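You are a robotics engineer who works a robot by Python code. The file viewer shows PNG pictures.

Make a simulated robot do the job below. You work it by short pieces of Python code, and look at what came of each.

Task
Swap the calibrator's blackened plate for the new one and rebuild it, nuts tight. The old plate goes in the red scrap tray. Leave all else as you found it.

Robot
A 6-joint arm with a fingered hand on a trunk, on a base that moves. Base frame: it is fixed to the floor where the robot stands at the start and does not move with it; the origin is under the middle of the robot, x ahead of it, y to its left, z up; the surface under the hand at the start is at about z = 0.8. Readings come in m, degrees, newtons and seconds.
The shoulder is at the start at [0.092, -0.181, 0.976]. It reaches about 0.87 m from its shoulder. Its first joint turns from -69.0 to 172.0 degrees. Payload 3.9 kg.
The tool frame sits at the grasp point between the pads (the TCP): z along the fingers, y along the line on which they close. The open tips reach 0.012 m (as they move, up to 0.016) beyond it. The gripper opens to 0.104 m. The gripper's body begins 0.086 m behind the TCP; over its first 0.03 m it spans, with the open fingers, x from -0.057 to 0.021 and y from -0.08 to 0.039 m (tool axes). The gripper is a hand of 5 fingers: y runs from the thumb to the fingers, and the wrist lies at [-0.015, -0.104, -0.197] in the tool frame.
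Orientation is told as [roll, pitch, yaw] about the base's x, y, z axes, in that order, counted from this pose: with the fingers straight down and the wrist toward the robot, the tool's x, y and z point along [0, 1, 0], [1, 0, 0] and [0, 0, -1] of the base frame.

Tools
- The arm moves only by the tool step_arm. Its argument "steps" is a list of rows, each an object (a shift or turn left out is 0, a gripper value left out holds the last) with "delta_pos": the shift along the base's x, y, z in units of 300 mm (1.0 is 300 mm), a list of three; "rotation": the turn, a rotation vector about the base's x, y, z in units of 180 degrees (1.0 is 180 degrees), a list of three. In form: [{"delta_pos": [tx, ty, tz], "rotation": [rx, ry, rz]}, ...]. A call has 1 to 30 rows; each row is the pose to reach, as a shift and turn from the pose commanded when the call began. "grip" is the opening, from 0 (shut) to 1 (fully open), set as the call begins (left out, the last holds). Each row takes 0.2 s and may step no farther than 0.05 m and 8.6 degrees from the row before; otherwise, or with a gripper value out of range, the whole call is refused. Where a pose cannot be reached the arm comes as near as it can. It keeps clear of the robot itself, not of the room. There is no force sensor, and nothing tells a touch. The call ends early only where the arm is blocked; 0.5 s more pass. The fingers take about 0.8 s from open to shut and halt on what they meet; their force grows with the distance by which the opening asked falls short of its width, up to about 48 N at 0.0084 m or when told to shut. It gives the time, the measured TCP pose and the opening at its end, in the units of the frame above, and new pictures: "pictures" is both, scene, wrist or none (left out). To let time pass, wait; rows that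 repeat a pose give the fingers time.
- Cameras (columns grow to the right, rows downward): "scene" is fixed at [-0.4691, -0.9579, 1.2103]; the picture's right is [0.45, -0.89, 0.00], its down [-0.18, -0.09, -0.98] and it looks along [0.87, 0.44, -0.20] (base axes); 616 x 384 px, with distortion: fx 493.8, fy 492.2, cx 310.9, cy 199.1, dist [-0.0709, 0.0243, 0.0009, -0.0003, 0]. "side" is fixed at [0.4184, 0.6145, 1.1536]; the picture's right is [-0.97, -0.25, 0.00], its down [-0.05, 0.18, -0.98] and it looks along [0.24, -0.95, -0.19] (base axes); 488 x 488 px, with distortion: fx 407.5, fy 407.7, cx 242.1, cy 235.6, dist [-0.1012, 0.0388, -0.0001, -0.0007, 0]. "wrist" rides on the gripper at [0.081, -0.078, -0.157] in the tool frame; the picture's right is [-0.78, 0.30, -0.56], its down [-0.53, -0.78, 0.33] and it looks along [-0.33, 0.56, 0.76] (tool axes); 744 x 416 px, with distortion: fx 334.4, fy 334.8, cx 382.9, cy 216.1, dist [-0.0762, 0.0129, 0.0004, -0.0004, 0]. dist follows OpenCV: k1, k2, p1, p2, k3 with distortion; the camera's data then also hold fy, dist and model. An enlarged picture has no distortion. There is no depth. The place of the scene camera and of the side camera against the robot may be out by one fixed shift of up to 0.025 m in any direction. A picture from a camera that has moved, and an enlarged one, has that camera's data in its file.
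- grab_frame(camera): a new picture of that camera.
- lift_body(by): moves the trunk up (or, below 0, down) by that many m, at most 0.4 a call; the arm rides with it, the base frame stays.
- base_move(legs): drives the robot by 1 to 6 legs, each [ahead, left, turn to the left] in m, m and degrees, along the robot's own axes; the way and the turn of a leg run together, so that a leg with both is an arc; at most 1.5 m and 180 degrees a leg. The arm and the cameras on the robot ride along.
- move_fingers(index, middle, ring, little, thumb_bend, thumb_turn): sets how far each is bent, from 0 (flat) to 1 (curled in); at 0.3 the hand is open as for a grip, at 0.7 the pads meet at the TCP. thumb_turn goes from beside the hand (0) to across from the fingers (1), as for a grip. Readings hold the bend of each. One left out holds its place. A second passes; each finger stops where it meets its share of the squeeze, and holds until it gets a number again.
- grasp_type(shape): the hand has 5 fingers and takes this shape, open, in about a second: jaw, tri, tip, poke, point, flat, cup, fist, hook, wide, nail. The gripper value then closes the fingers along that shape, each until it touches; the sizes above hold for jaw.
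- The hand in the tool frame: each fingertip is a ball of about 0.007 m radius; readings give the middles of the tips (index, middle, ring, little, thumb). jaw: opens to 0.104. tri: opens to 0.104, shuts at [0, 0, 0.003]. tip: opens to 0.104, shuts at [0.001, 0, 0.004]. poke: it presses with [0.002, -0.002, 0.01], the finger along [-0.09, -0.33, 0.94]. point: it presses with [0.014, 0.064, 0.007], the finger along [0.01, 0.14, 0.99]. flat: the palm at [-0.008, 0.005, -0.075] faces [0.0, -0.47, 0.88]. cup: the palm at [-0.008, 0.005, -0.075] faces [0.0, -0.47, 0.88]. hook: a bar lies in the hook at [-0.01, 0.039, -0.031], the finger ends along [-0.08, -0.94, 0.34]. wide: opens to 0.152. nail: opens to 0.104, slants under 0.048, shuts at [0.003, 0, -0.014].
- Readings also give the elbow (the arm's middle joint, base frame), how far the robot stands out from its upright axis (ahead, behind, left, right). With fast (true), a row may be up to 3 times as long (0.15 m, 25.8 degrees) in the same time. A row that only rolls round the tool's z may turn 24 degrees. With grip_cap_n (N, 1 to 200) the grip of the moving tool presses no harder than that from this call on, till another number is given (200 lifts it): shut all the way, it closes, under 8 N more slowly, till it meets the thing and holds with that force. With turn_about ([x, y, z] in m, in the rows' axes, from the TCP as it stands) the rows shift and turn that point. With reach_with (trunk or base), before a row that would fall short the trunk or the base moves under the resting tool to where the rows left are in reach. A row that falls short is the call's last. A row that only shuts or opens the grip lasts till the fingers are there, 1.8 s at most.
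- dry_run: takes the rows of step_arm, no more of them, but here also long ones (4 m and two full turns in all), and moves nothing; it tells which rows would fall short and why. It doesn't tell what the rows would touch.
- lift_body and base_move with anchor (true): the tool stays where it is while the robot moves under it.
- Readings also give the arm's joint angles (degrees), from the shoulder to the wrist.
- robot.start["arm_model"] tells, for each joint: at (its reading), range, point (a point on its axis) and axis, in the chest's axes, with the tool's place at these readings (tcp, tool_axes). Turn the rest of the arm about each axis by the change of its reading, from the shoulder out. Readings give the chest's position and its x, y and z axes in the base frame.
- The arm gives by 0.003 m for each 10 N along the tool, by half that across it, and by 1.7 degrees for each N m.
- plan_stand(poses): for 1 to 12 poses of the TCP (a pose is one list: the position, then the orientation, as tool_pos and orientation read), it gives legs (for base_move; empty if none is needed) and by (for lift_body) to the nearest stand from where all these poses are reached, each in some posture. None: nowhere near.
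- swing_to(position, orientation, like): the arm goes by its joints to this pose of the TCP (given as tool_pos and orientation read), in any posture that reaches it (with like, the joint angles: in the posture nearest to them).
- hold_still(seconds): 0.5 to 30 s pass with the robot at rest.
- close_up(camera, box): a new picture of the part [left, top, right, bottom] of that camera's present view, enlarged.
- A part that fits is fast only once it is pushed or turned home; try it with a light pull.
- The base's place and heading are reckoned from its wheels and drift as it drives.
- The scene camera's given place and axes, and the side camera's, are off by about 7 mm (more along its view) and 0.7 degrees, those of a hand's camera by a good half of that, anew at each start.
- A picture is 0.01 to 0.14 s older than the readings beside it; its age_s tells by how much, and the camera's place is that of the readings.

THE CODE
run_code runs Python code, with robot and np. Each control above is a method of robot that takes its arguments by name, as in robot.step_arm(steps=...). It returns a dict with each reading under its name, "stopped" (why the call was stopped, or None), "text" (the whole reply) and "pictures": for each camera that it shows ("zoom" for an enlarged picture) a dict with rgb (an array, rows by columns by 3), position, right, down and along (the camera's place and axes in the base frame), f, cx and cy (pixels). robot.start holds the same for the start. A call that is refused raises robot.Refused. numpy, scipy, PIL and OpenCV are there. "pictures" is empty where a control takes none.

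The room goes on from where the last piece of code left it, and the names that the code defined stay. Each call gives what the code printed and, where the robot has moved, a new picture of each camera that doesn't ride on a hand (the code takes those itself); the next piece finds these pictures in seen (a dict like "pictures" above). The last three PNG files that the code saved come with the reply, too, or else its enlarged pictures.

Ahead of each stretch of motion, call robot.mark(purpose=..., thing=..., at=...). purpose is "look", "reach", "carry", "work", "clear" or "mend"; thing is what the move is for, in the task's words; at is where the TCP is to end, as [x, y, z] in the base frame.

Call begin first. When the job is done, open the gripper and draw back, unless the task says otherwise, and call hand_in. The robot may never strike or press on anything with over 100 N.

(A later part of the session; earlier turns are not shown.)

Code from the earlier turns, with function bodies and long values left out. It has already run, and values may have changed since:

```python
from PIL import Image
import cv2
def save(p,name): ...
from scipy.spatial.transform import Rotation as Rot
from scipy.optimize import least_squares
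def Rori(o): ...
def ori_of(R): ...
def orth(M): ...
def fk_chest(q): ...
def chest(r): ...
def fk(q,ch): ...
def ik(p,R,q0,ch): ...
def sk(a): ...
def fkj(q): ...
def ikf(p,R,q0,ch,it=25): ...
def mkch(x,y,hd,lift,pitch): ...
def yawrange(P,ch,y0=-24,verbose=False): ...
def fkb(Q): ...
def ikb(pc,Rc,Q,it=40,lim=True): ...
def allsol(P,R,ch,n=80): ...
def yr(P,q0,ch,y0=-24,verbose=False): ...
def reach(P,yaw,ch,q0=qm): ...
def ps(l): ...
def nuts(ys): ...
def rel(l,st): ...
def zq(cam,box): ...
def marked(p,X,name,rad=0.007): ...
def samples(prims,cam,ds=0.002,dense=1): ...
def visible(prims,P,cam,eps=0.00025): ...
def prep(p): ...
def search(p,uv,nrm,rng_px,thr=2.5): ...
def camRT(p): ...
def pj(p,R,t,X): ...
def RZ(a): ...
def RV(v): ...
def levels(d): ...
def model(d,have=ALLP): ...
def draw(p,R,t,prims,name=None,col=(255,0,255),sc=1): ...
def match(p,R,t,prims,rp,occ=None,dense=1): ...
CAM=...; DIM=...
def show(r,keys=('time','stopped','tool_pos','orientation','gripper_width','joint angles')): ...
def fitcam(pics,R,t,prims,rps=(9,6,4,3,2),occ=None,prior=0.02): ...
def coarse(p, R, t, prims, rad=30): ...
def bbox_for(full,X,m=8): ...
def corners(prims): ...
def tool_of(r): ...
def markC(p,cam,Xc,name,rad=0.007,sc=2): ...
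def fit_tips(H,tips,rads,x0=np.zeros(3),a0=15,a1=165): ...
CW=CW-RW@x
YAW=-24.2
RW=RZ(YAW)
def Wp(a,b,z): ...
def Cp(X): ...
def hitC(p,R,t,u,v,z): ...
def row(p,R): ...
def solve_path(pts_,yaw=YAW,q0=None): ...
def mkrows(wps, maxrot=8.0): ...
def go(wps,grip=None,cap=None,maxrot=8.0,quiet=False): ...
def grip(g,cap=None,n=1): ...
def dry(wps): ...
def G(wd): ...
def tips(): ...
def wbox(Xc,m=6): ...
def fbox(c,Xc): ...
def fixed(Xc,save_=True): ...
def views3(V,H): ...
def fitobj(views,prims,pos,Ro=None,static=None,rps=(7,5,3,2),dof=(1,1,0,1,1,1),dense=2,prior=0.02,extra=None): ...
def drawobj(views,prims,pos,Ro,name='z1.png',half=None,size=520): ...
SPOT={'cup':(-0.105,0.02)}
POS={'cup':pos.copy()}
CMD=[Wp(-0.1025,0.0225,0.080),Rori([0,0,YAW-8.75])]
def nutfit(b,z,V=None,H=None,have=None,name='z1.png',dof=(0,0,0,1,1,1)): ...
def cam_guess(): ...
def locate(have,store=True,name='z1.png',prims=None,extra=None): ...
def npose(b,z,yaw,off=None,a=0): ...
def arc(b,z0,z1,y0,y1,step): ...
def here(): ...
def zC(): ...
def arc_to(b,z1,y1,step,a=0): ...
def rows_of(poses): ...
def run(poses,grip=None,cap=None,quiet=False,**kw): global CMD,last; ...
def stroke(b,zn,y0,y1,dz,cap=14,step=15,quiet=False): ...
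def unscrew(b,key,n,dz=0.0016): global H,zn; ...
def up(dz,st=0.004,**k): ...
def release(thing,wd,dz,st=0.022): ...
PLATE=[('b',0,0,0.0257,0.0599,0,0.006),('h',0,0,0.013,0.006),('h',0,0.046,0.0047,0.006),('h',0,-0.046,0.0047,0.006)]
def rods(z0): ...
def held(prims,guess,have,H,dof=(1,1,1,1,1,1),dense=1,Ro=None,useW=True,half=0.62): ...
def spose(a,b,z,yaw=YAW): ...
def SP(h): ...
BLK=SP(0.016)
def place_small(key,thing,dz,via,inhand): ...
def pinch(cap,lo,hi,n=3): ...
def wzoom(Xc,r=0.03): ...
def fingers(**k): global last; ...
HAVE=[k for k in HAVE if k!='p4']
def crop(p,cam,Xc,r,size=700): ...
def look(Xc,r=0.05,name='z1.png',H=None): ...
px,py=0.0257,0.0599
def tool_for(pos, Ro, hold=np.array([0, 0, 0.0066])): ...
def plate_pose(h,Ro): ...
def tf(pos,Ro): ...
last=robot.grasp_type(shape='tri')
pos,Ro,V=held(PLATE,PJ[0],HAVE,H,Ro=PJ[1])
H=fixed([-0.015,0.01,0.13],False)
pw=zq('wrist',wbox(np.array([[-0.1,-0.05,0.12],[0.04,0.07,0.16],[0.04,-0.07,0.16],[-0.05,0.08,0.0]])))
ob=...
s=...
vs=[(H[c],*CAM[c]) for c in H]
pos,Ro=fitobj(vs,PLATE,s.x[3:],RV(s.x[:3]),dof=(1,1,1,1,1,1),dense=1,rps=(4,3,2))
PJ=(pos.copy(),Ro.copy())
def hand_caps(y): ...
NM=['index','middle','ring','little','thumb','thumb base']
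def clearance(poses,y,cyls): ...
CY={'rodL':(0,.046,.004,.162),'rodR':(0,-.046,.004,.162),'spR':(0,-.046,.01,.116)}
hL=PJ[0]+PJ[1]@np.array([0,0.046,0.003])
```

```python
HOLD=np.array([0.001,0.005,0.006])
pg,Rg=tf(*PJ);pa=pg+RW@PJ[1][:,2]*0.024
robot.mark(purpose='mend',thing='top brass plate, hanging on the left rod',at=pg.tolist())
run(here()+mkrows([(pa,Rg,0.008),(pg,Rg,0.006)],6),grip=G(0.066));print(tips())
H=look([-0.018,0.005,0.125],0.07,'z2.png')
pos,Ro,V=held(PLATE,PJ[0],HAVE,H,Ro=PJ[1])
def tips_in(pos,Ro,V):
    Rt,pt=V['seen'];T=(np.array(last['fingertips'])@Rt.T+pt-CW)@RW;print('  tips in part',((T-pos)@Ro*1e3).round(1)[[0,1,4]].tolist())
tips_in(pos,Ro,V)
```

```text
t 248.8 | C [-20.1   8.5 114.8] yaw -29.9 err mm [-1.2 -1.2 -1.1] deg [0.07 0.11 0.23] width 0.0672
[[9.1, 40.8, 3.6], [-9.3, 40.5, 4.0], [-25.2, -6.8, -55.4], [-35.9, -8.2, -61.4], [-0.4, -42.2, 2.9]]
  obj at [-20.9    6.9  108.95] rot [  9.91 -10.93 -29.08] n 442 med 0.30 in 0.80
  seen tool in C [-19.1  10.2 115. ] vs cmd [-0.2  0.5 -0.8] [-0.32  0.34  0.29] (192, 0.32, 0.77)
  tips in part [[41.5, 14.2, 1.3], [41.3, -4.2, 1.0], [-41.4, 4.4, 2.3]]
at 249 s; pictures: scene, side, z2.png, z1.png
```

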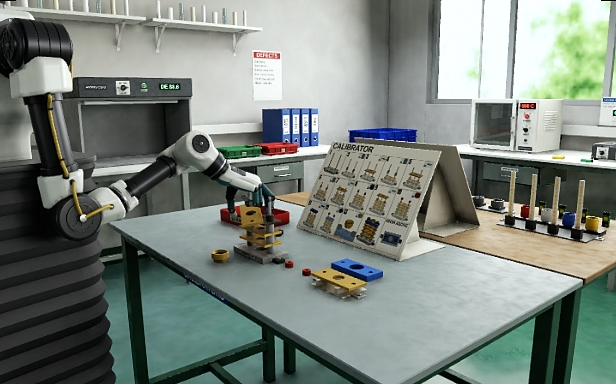

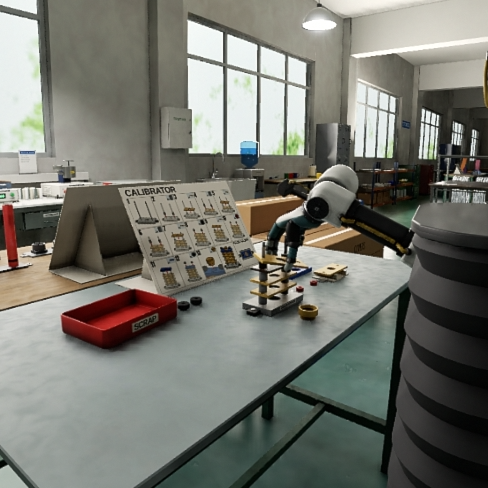

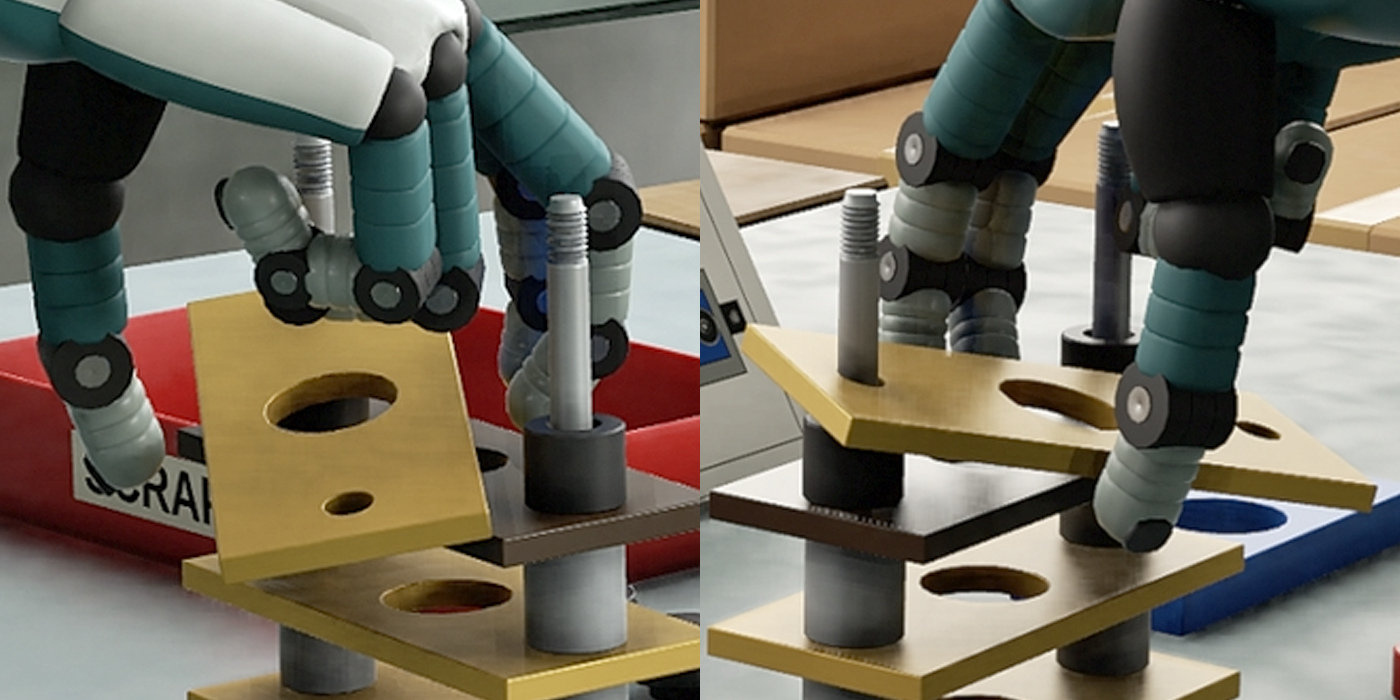

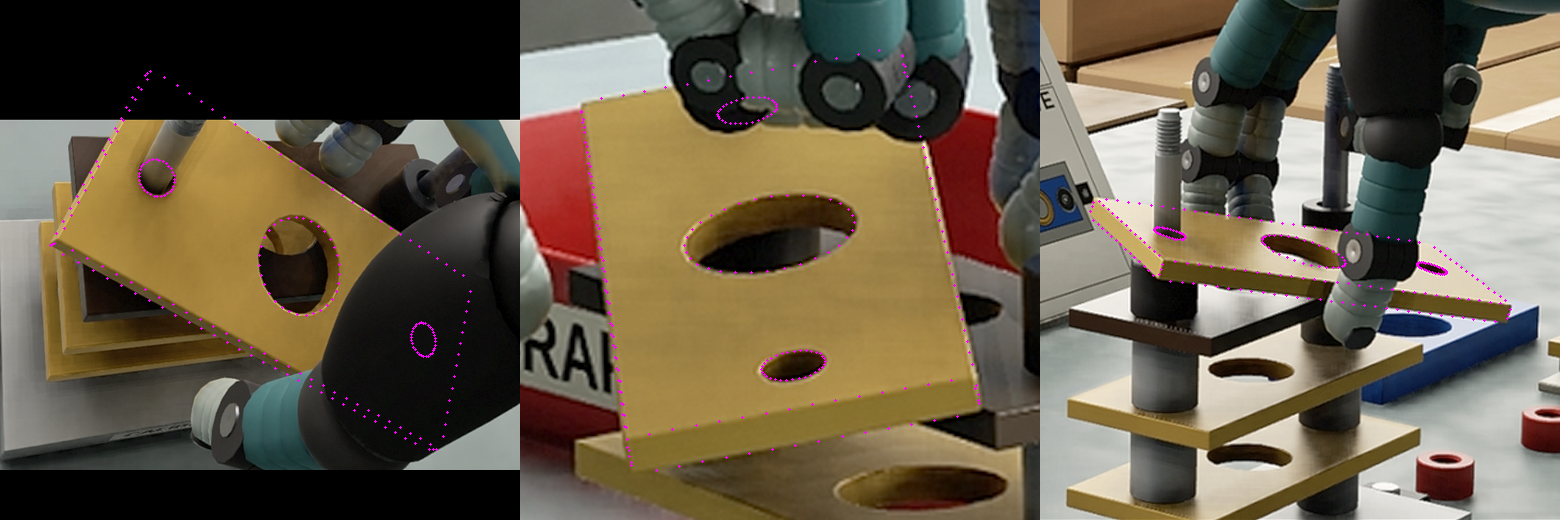

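```python
try: pinch(22,0.04,0.054,n=2)
except RuntimeError as e: print(e)
H=look([-0.018,0.005,0.125],0.07,'z2.png')
pos,Ro,V=held(PLATE,PJ[0],HAVE,H,Ro=PJ[1]);tips_in(pos,Ro,V)
print('holeL',(pos+Ro@[0,.046,.003])*1e3)
```

```text
t 250.5 | C [-17.7  11.5 117. ] yaw -29.9 err mm [1.1 1.8 1.1] deg [-0.11  0.21  0.21] width 0.0424
[[8.6, 28.9, 3.9], [-9.1, 28.4, 4.1], [-25.5, -7.0, -62.1], [-35.6, -7.3, -67.4], [-0.4, -31.9, 3.1]]
  obj at [-21.08   7.05 108.48] rot [ 10.18 -11.75 -30.1 ] n 454 med 0.28 in 0.83
  seen tool in C [-19.3  10.5 115.4] vs cmd [-0.4  0.8 -0.4] [-0.34  0.01  0.29] (199, 0.32, 0.74)
  tips in part [[29.4, 14.5, 1.5], [29.3, -3.2, 1.5], [-31.1, 4.2, 3.2]]
holeL [  0.1695  45.8342 121.4829]
at 251 s; pictures: scene, side, z2.png, z1.png
```

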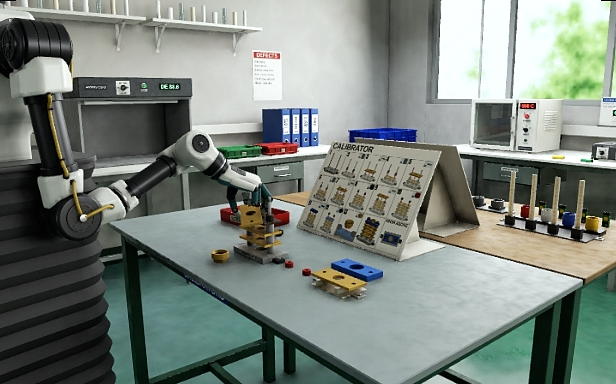

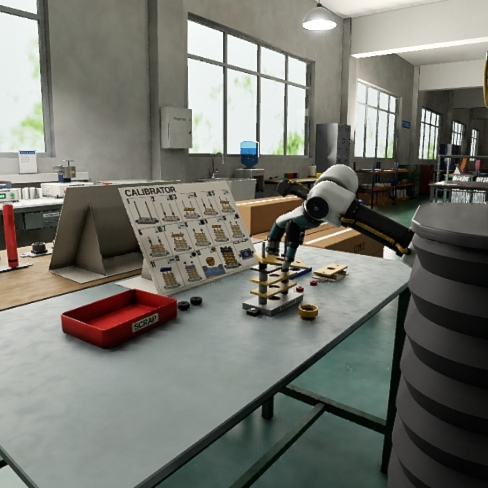

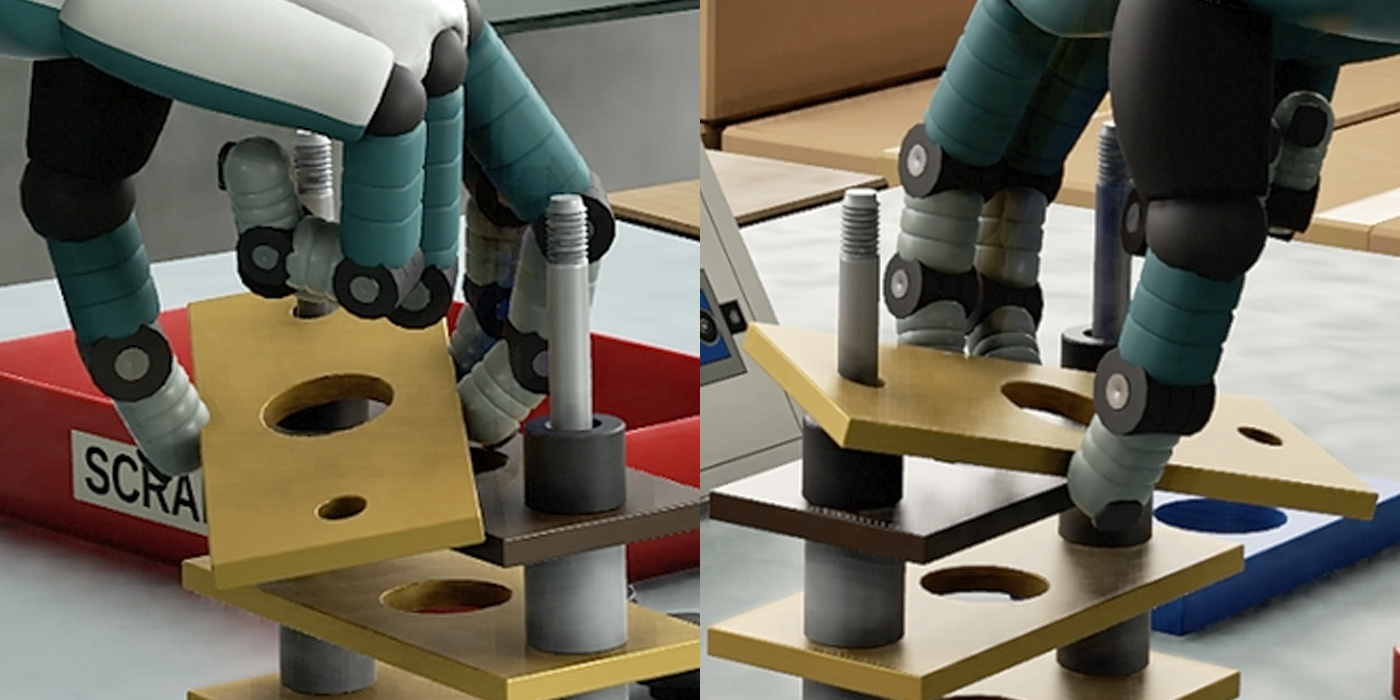

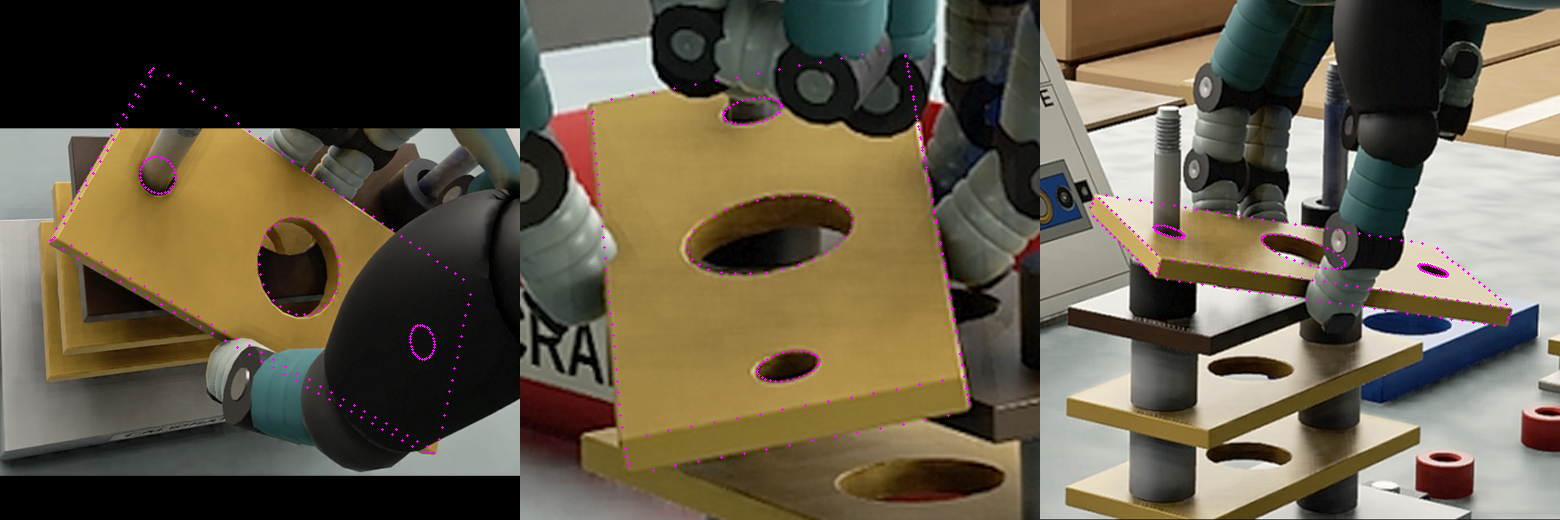

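```python
def move_part(pos,Ro,pivot,newpivot,Rnew,n):
    # rows that take the held part from (pos,Ro) to orientation Rnew, its point 'pivot' (part frame) going straight to newpivot (C)
    h0=pos+Ro@np.array(pivot);rv=Rot.from_matrix(Rnew@Ro.T).as_rotvec();pc=Cp(CMD[0]);out=[]
    for k in range(1,n+1):
        Q=RV(rv*k/n);out.append((Wp(*(h0+(np.array(newpivot)-h0)*k/n+Q@(pc-h0))),RW@Q@RW.T@CMD[1]))
    return out
HLp=[0,.046,.003]
rows=move_part(pos,Ro,HLp,[0,0.046,0.1225],RZ(-31),6)
rows+=[(rows[-1][0]+[0,0,0.003*k],rows[-1][1]) for k in(1,2,3)]
run(rows);print(tips())
H=fixed([-0.018,0.005,0.14],False)
Rg_=RZ(-31);pos,Ro,V=held(PLATE,np.array([0,0.046,0.1315])-Rg_@HLp,HAVE,H,Ro=Rg_);tips_in(pos,Ro,V)
print('holeL',(pos+Ro@HLp)*1e3,'tilt',np.degrees(np.arccos(Ro[2,2])))
```

```text
t 252.8 | C [-20.    8.7 135.6] yaw -30.1 err mm [-0.2 -1.3  0.8] deg [ 0.06 -0.05 -0.04] width 0.0419
[[8.6, 28.9, 3.9], [-8.1, 28.3, 3.5], [-24.5, -5.2, -65.2], [-37.4, -5.6, -70.3], [-0.4, -31.9, 3.1]]
  obj at [-23.29   6.76 127.93] rot [  1.89  -0.5  -30.99] n 453 med 0.28 in 0.85
  seen tool in C [-19.   10.3 134. ] vs cmd [ 0.8  0.3 -0.8] [-0.09  0.16 -0.21] (221, 0.48, 0.73)
  tips in part [[30.6, 14.2, 1.1], [30.2, -2.5, 2.3], [-30.1, 4.5, 3.3]]
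holeL [  0.3294  46.0838 132.4778] tilt 1.9356386023150074
at 253 s; pictures: scene, side, z1.png
```

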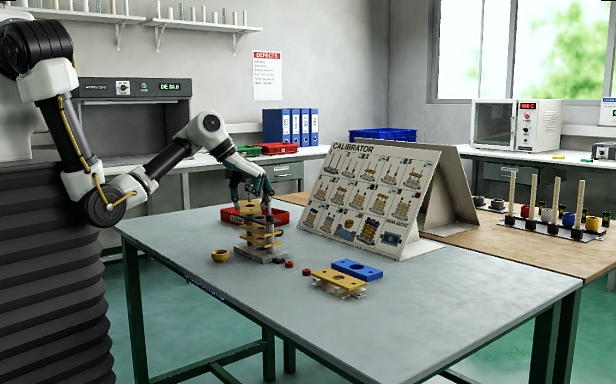

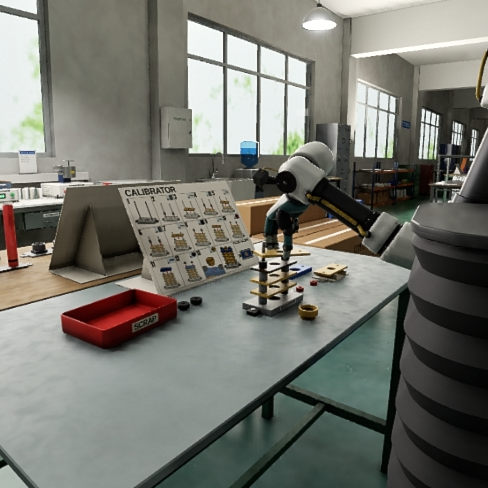

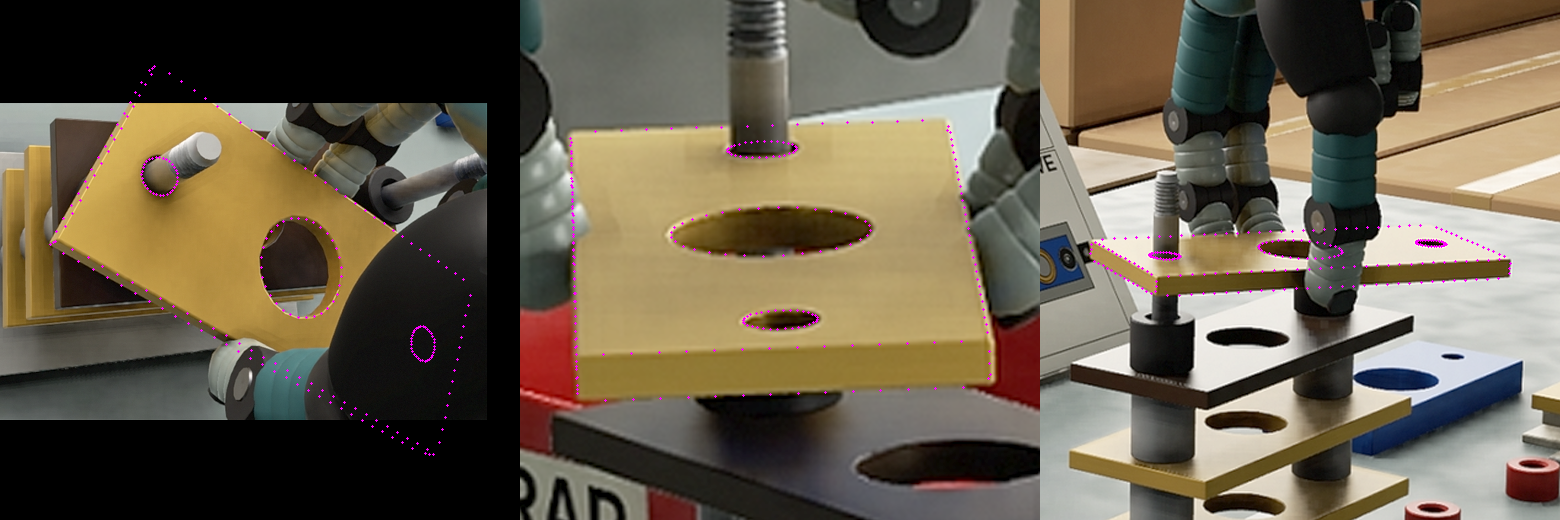

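```python
def fitobj(views,prims,pos,Ro=None,static=None,rps=(7,5,3,2),dof=(1,1,0,1,1,1),dense=2,prior=0.02,extra=None,quiet=False):
    global QUAL
    Ro=np.eye(3) if Ro is None else Ro;pos=np.array(pos,float);dof=np.array(dof,float)
    for rp in rps:
        Ms=[]
        for p,R,t in views:
            Rl,tl=Ro.T@R,Ro.T@(t-pos);i,q,n=match(p,Rl,tl,prims,rp,extra,dense=dense);P=samples(prims,tl,dense=dense)[0][i]
            if static is not None:
                v=visible(static,P@Ro.T+pos,t,eps=0.0008);P,q,n=P[v],q[v],n[v]
            Ms.append((p,R,t,P,q,n))
        def res(x):
            y=x*dof*1e-3;Q=RV(y[:3]*30)@Ro
            return np.concatenate([((pj(p,R,t,P@Q.T+pos+y[3:])-q)*n).sum(1) for p,R,t,P,q,n in Ms]+[x*prior])
        s=least_squares(res,np.zeros(6),loss='cauchy',f_scale=rp/5,max_nfev=20);y=s.x*dof*1e-3
        Ro=RV(y[:3]*30)@Ro;pos=pos+y[3:]
    QUAL=(len(s.fun),float(np.median(np.abs(s.fun))),float((np.abs(s.fun)<0.8).mean()))
    if not quiet:print('  obj at',(pos*1e3).round(2),'rot',np.degrees(Rot.from_matrix(Ro).as_rotvec()).round(2),'n %d med %.2f in %.2f'%QUAL)
    return pos,Ro
def tilt(Ro): return np.degrees(np.arccos(min(1,Ro[2,2])))
robot.mark(purpose='carry',thing='top brass plate',at=Wp(0,-0.153,0.019).tolist())
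go([(CMD[0]+RW@[-0.0003,0,0.016],CMD[1],0.004)])
H=fixed([-0.018,0.005,0.15],False);pos,Ro,V=held(PLATE,pos+[0,0,0.016],HAVE,H,Ro=Ro)
h=pos+Ro@HLp;print('holeL',h*1e3,'tilt',tilt(Ro))
assert QUAL[2]>0.7 and tilt(Ro)<4 and abs(h[2]-0.1485)<0.002
go([(CMD[0]+RW@[-h[0],0.046-h[1],0.028],CMD[1],0.004)])
H=fixed([-0.018,0.005,0.17],False);pos,Ro,V=held(PLATE,pos+[0,0,0.028],HAVE,H,Ro=Ro);tips_in(pos,Ro,V)
h=pos+Ro@HLp;print('holeL',h*1e3,'tilt',tilt(Ro))
```

```text
t 254.2 | C [-20.2   9.4 150.8] yaw -30.1 err mm [-0.1 -0.5  0. ] deg [ 0.11  0.04 -0.04] width 0.0414
  obj at [-23.5    6.71 143.69] rot [  1.22  -0.3  -31.85] n 435 med 0.28 in 0.82
  seen tool in C [-19.1   9.6 148.7] vs cmd [ 1.  -0.3 -2.1] [-0.03  0.38  0.04] (221, 0.41, 0.76)
holeL [  0.74    45.7151 147.685 ] tilt 1.2375424537685291
t 256.1 | C [-19.5   9.9 178.3] yaw -30.1 err mm [ 1.3 -0.4 -0.5] deg [ 0.06 -0.05 -0.04] width 0.0414
  obj at [-23.64   7.08 171.67] rot [  1.89  -0.17 -31.25] n 469 med 0.30 in 0.84
  seen tool in C [-19.   10.2 176.4] vs cmd [ 1.8 -0.  -2.4] [-0.04  0.26  0.14] (255, 0.41, 0.71)
  tips in part [[31.0, 14.3, -0.0], [30.8, -2.4, 1.1], [-30.3, 4.6, 2.2]]
holeL [  0.1881  46.2872 176.1519] tilt 1.8779796297332518
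at 256 s; pictures: scene, side, z1.png
```

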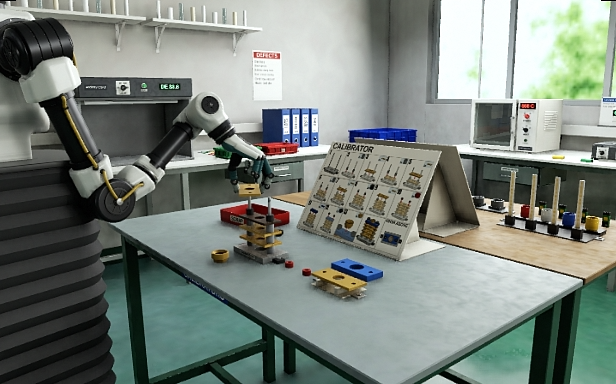

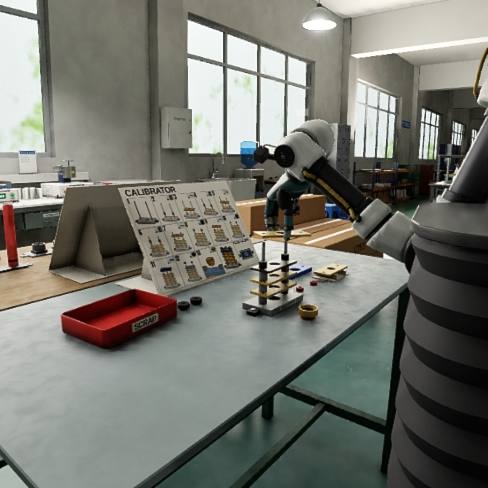

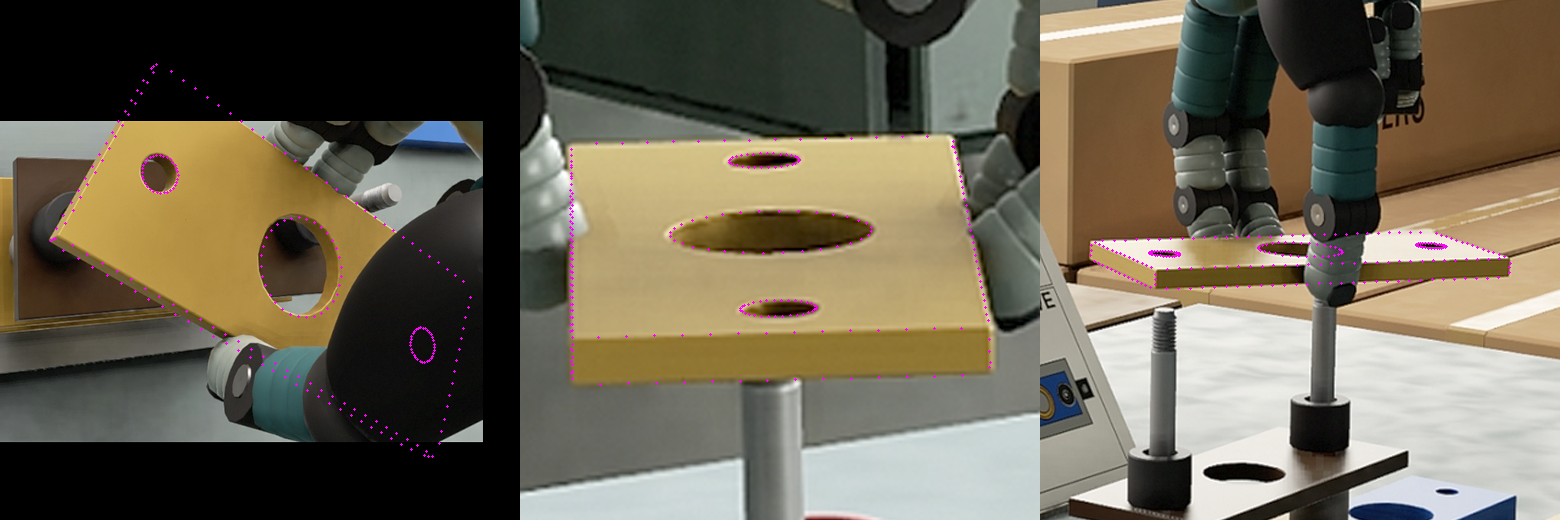

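```python
pf,Rf=move_part(pos,Ro,[0,0,0],[0,-0.158,0.016],np.eye(3),1)[0]
print(Cp(pf),ori_of(Rf))
Rh=RV(Rot.from_matrix(Rf@CMD[1].T).as_rotvec()*0.5)@CMD[1]
go([(CMD[0]+RW@[0.005,0,0.012],CMD[1],0.012),(Wp(0.02,-0.05,0.196),Rh,0.025),(Wp(0.032,-0.145,0.18),Rf,0.026),(Wp(0.01,-0.155,0.09),Rf,0.03),(pf+[0,0,0.016],Rf,0.027),(pf,Rf,0.008)])
H=fixed([0,-0.158,0.015],False)
vs=[(H[c],*CAM[c]) for c in H];pos,Ro=fitobj(vs,PLATE,[0,-0.158,0.016],dof=(1,1,1,1,1,1),dense=1,static=model(DIM,HAVE),rps=(9,6,4,3,2));drawobj(vs,PLATE,pos,Ro,half=0.7)
```

```text
[ 0.0007 -0.1536  0.023 ] [ -2.2308   0.507  -23.0276]
t 260.0 | C [   0.7 -152.9   20.5] yaw 1.2 err mm [-0.1  0.7 -2.5] deg [-0.07 -0.01  0.03] width 0.0416
  obj at [  -1.8  -157.94   14.42] rot [1.54 0.11 0.25] n 420 med 0.31 in 0.84
at 260 s; pictures: scene, side, z1.png
```

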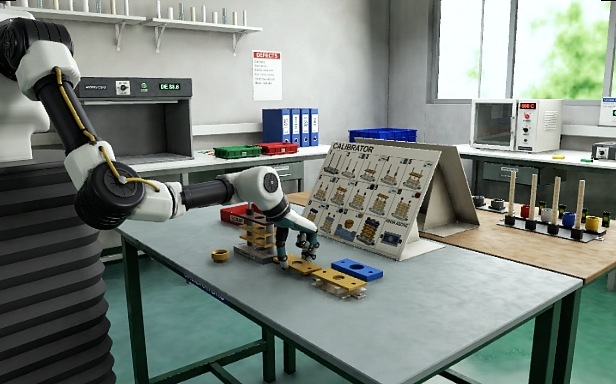

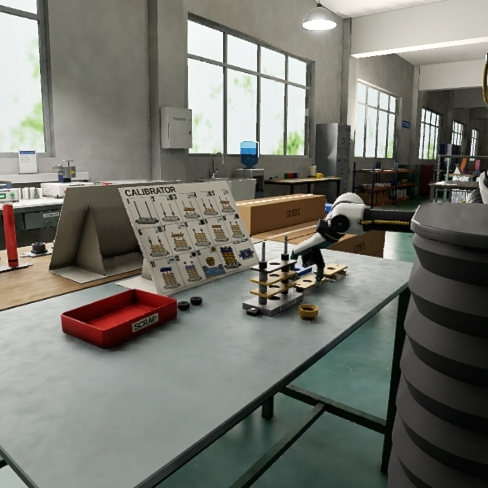

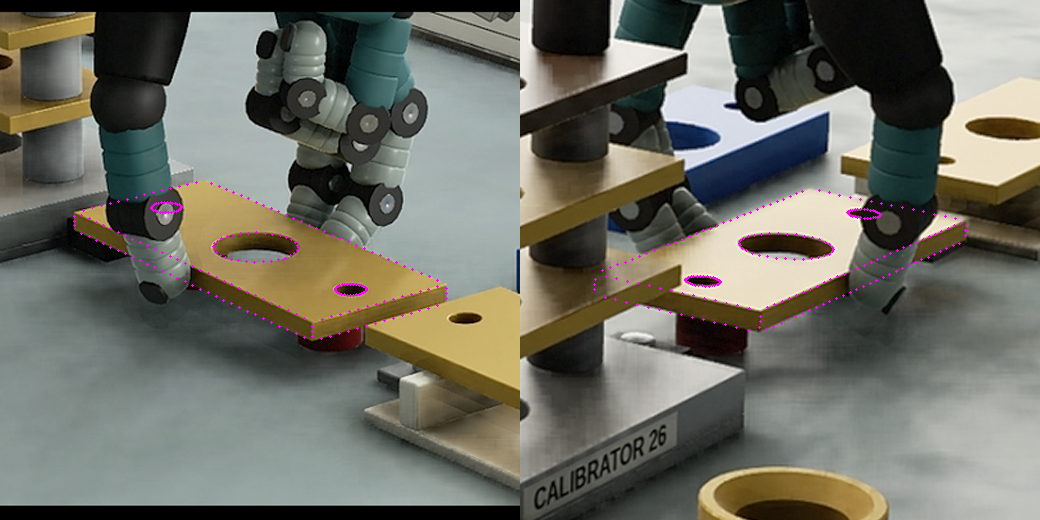

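```python
go([(CMD[0]+RW@[0.0015,0,-0.0026],CMD[1],0.0016)])
release('top brass plate',0.066,0.04)
H=fixed([0,-0.158,0.015],False)
vs=[(H[c],*CAM[c]) for c in H];pos,Ro=fitobj(vs,PLATE,[0,-0.158,0.012],dof=(1,1,1,1,1,1),dense=1,static=model(DIM,HAVE),rps=(9,6,4,3,2));drawobj(vs,PLATE,pos,Ro,'z2.png',half=0.7)
POS['p4']=(pos.copy(),Ro.copy())
assert QUAL[2]>0.7 and tilt(Ro)<1
OFFS=np.array([0.0012,0.0003,0])
pS=spose(0,-0.046,0.1152)
robot.mark(purpose='reach',thing='right black spacer',at=pS.tolist())
go([(Wp(0.025,-0.14,0.165),YAW,0.035),(Wp(0.02,-0.08,0.19),YAW,0.03),(pS+[0,0,0.067],YAW,0.02),(pS+[0,0,0.012],YAW,0.019),(pS,YAW,0.006)],grip=G(0.032))
V=locate(HAVE);H=look([0,-0.046,0.135],0.055,'z3.png')
```

```text
t 260.7 | C [   1.4 -153.7   20.1] yaw 1.2 err mm [-0.9 -0.1 -0.3] deg [-0.07 -0.01  0.03] width 0.0416
t 262.8 | C [   1.8 -153.6   58.6] yaw 1.1 err mm [-0.5  0.  -1.8] deg [-0.17 -0.01 -0.07] width 0.0672
  obj at [  -0.34 -158.22   11.79] rot [ 0.08  0.03 -0.01] n 453 med 0.30 in 0.93
t 266.0 | C [ -1.7 -47.7 115.3] yaw -0.1 err mm [-1.4 -0.5  0.1] deg [ 0.   0.2 -0.1] width 0.0329
  seen tool in C [ -1.7 -47.4 114.5] vs cmd [-1.4 -0.2 -0.7] [-0.13  0.13  0.05] (456, 0.37, 0.74)
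at 266 s; pictures: scene, side, z2.png, z1.png, z3.png
```

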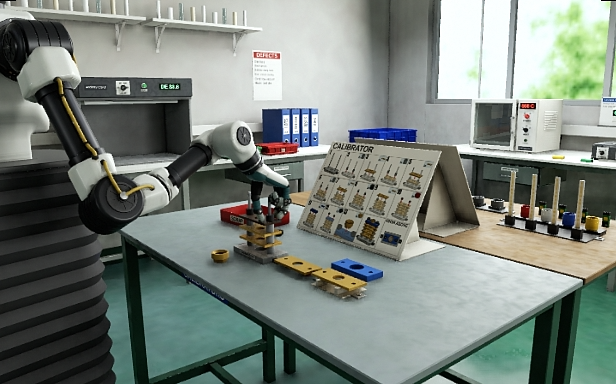

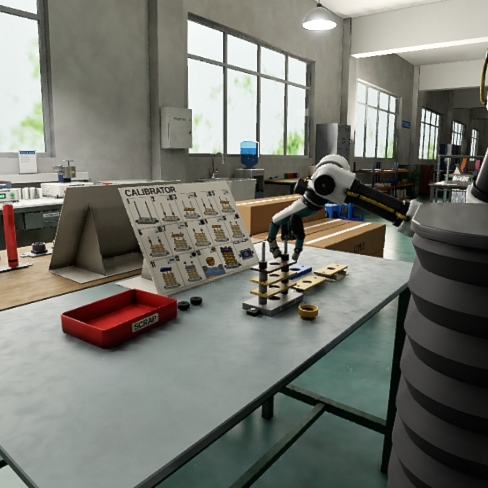

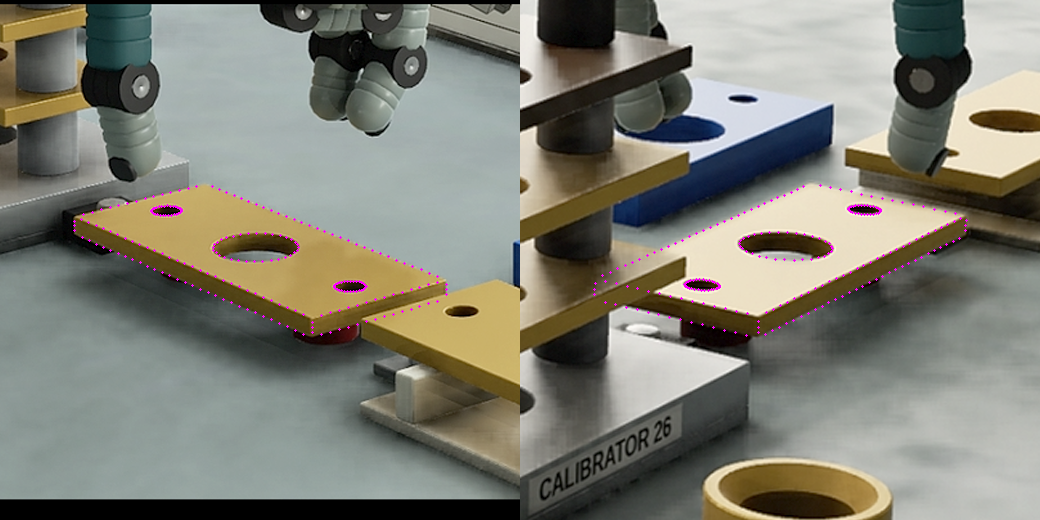

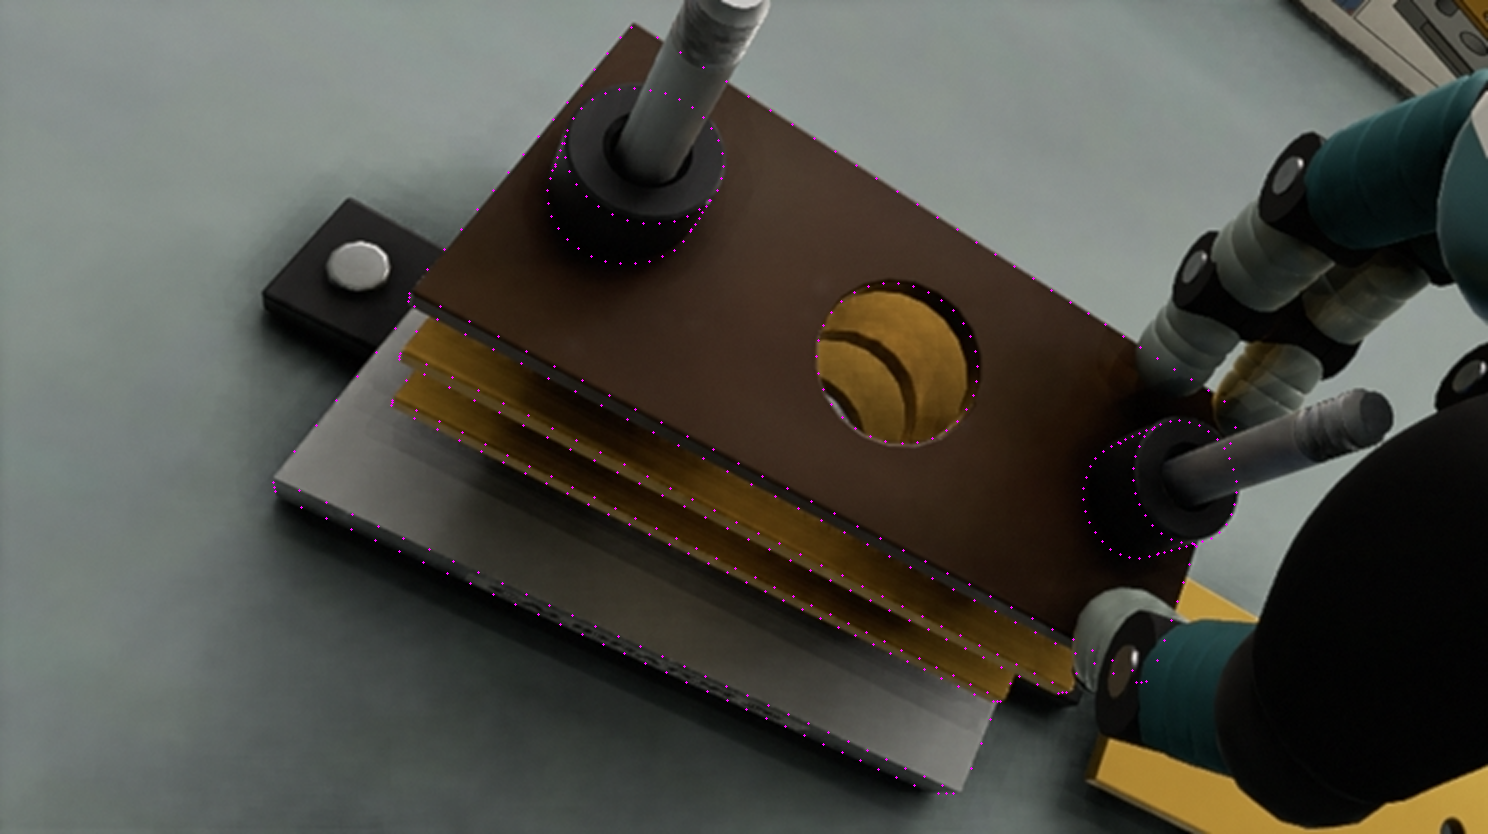

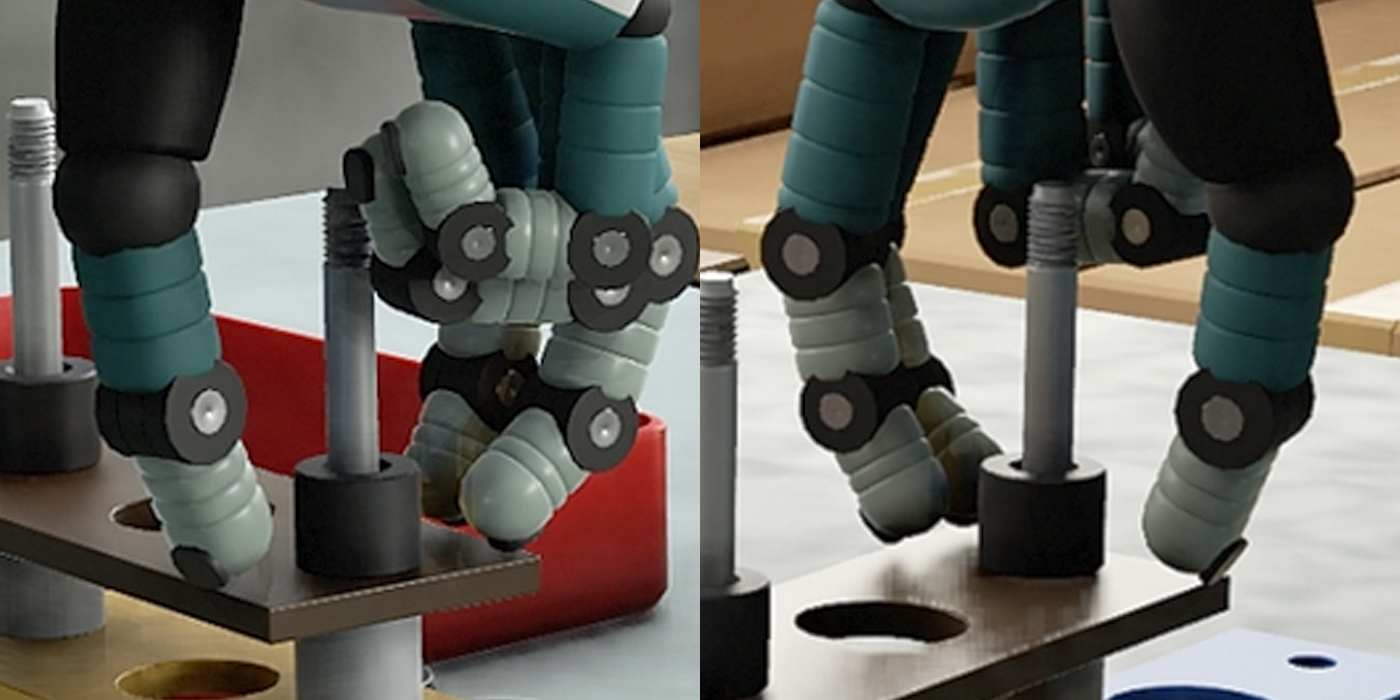

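```python
def finger_spheres(Rt=None,pt=None):
    if Rt is None:Rt,pt=CMD[1],CMD[0]
    ft=np.array(last['fingertips']);y=(ft[0,1]+ft[1,1])/2*1e3;P,Rr,N=hand_caps(y);yt=-ft[4,1]*1e3;P2,_,_=hand_caps(yt)
    P[N>=4]=P2[N>=4];return (P@Rt.T+pt-CW)@RW,Rr
def unoccluded(X,t,S,m=0.0008):
    Cc,Rr=S;D=X-t;L=np.linalg.norm(D,axis=1);D=D/L[:,None];s=D@(Cc-t).T;d2=((Cc-t)**2).sum(1)[None]-s**2
    return ~((d2<(Rr[None]+m)**2)&(s-np.sqrt(np.maximum(Rr[None]**2-d2,0))<L[:,None]+0.002)).any(1)
def fit2(views,prims,pos,Ro=None,static=None,S=None,rps=(9,6,4,3,2),dof=(1,1,0,1,1,1),dense=2):
    Ro=np.eye(3) if Ro is None else Ro;pos=np.array(pos,float);dof=np.array(dof,float)
    for rp in rps:
        Ms=[];tot=0
        for p,R,t in views:
            Rl,tl=Ro.T@R,Ro.T@(t-pos);P,T,_=samples(prims,tl,dense=dense);v=visible(prims,P,tl);X=P@Ro.T+pos
            if static is not None:v&=visible(static,X,t,eps=0.0008)
            if S is not None:v&=unoccluded(X,t,S)
            P,T=P[v],T[v];tot+=len(P)
            if len(P)==0:continue
            uv=pj(p,Rl,tl,P);tg=pj(p,Rl,tl,P+1e-4*T)-uv;tg/=np.linalg.norm(tg,axis=1,keepdims=True)+1e-12;n=np.stack([-tg[:,1],tg[:,0]],1)
            off,ok=search(p,uv,n,rp,thr=1.8);Ms.append((p,R,t,P[ok],(uv+off[:,None]*n)[ok],n[ok]))
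        def res(x):
            y=x*dof*1e-3;Q=RV(y[:3]*30)@Ro
            return np.concatenate([((pj(p,R,t,P@Q.T+pos+y[3:])-q)*n).sum(1) for p,R,t,P,q,n in Ms]+[x*0.02])
        s=least_squares(res,np.zeros(6),loss='cauchy',f_scale=rp/5,max_nfev=20);y=s.x*dof*1e-3
        Ro=RV(y[:3]*30)@Ro;pos=pos+y[3:]
    return pos,Ro,((np.abs(s.fun)<0.8).sum()-6)/max(tot,1),tot
def measure(prims,guess,have,Ro=None,small=True,name='z1.png',spread=0.0015,fingers_=True):
    # pose of a (held) part from the two fixed cameras, several starts
    global H,QUAL
    guess=np.array(guess,float);H=fixed(guess+[0,0,0.003],False);vs=[(H[c],*CAM[c]) for c in H];st=model(DIM,have)+rods(0.09)[:2];S=finger_spheres() if fingers_ else None
    best=None
    for d in([0,0,0],[1,0,0],[-1,0,0],[0,1,0],[0,-1,0],[0,0,1],[0,0,-1]):
        r=fit2(vs,prims,guess+spread*np.array(d),Ro,st,S,dof=(1,1,0 if small else 1,1,1,1),dense=2 if small else 1,rps=(7,5,3,2))
        if best is None or r[2]>best[2]:best=r
        if not small and best[2]>0.75:break
    pos,Ro,QUAL,tot=best;print('  part at',(pos*1e3).round(2),'rot',np.degrees(Rot.from_matrix(Ro).as_rotvec()).round(2),'fit %.2f of %d'%(QUAL,tot))
    if name:
        R,t=cam_guess();p=wzoom(pos+[0,0,0.005],0.03 if small else 0.06);drawobj([(p,R,t)]+vs,prims,pos,Ro,name,half=1.3 if small else 0.62)
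    return pos,Ro
go([(CMD[0]+RW@[0.0012,0,0],YAW,0.002)],quiet=True)
pinch(9,0.006,0.017)
SPOT.update(kR=(0.132,-0.168),kL=(0.076,-0.168))
robot.mark(purpose='carry',thing='right black spacer',at=spose(*SPOT['kR'],0.015).tolist())
go([(CMD[0]+[0,0,0.004],YAW,0.002),(CMD[0]+[0,0,0.070],YAW,0.011)]);print(tips())
HAVE=[k for k in HAVE if k!='kR']
pos,Ro=measure(BLK,[0,-0.046,0.170],HAVE)
```

```text
t 268.5 | C [  0.4 -46.  113.2] yaw -0.1 err mm [-0.5  1.2 -2. ] deg [ 0.   0.1 -0.1] width 0.0122
[[9.6, 12.2, 3.6], [-9.4, 11.5, 3.5], [-25.2, -7.5, -63.3], [-36.0, -7.1, -67.9], [0.2, -14.0, 2.9]]
t 270.6 | C [ -0.2 -47.1 185.4] yaw -0.1 err mm [-1.1  0.1  0.2] deg [ 0.   0.1 -0.1] width 0.013
[[9.6, 12.2, 3.6], [-9.4, 11.5, 3.5], [-24.8, -3.7, -65.3], [-37.5, -4.4, -70.5], [-0.3, -14.0, 3.3]]
  part at [  0.73 -46.95 172.07] rot [0.19 1.71 0.  ] fit 0.85 of 202
at 271 s; pictures: scene, side, z1.png
```

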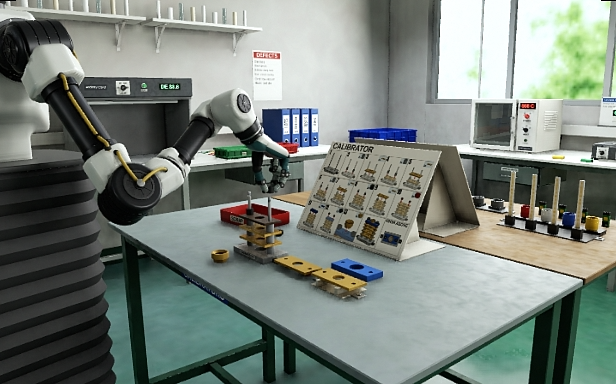

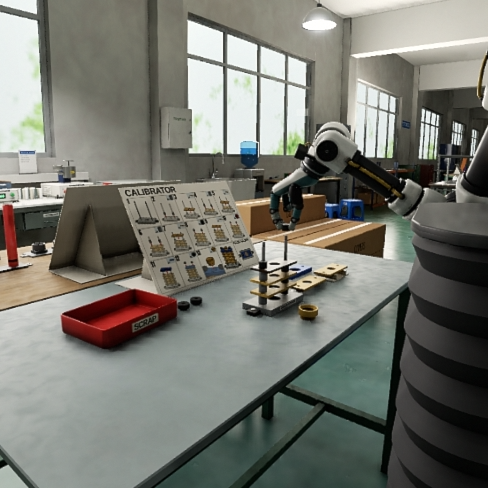

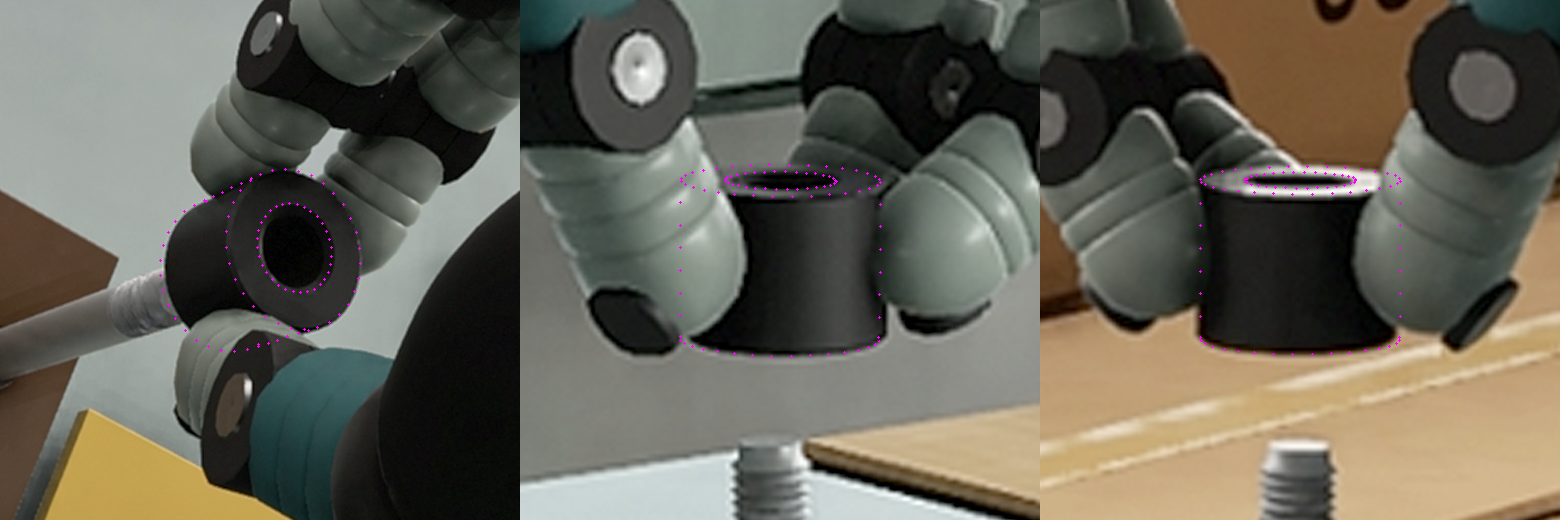

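```python
ih=pos-Cp(CMD[0]);print(ih)
place_small('kR','right black spacer',-ih[2]+0.0002,[(Wp(0.07,-0.11,0.18),YAW,0.028),(Wp(0.12,-0.162,0.11),YAW,0.035)],ih)
release('right black spacer',0.032,0.035)
pos,Ro=measure(BLK,[*SPOT['kR'],0],HAVE,name='z2.png');POS['kR']=pos
assert QUAL>0.55 and tilt(Ro)<6
pS=spose(0,0.046,0.1160)
robot.mark(purpose='reach',thing='left black spacer',at=pS.tolist())
go([(Wp(0.115,-0.14,0.16),YAW,0.035),(Wp(0.06,-0.04,0.192),YAW,0.03),(pS+[0,0,0.067],YAW,0.027),(pS+[0,0,0.012],YAW,0.019),(pS,YAW,0.006)])
V=locate(HAVE,name=None);e=V['seen'][1]-CMD[0]
assert np.linalg.norm(e)<0.002
pinch(9,0.006,0.017)
robot.mark(purpose='carry',thing='left black spacer',at=spose(*SPOT['kL'],0.015).tolist())
go([(CMD[0]+[0,0,0.004],YAW,0.002),(CMD[0]+[0,0,0.069],YAW,0.011)]);print(tips())
HAVE=[k for k in HAVE if k!='kL']
pos,Ro=measure(BLK,[0,0.046,0.171],HAVE)
```

```text
[-0.0002  0.0002 -0.0131]
t 273.6 | C [ 133.7 -168.    14.1] yaw -0.1 err mm [1.5 0.3 0.8] deg [ 0.   0.1 -0.1] width 0.0124
t 276.5 | C [ 131.  -168.3   49.7] yaw -0.1 err mm [-1.1 -0.   1.4] deg [ 0.   0.2 -0.1] width 0.0318
  part at [ 145.55 -156.64   -5.11] rot [-0.18  0.32  0.  ] fit 0.77 of 189
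t 280.9 | C [ -0.7  44.7 115.4] yaw -0.1 err mm [-0.4 -0.1 -0.6] deg [ 0.   0.2 -0.1] width 0.0318
  seen tool in C [ -0.5  44.9 115.6] vs cmd [-0.2  0.1 -0.4] [-0.26  0.26  0.05] (465, 0.31, 0.77)
t 282.7 | C [ -0.6  44.7 115.8] yaw -0.1 err mm [-0.3 -0.1 -0.2] deg [ 0.   0.1 -0.1] width 0.0091
[[9.0, 13.6, 4.9], [-9.3, 10.7, 4.0], [-24.6, -7.3, -60.9], [-35.7, -6.4, -66.9], [-0.5, -13.5, 3.4]]
t 284.7 | C [ -1.4  44.6 183.5] yaw -0.1 err mm [-1.1 -0.2 -1.5] deg [ 0.   0.1 -0.1] width 0.0083
[[9.0, 13.6, 4.9], [-9.3, 10.7, 4.0], [-26.0, -5.0, -64.9], [-36.9, -5.2, -69.3], [-1.0, -13.3, 3.0]]
  part at [  0.14  46.81 169.72] rot [-1.54  1.78 -0.01] fit 0.85 of 188
at 285 s; pictures: scene, side, z2.png, z1.png
```

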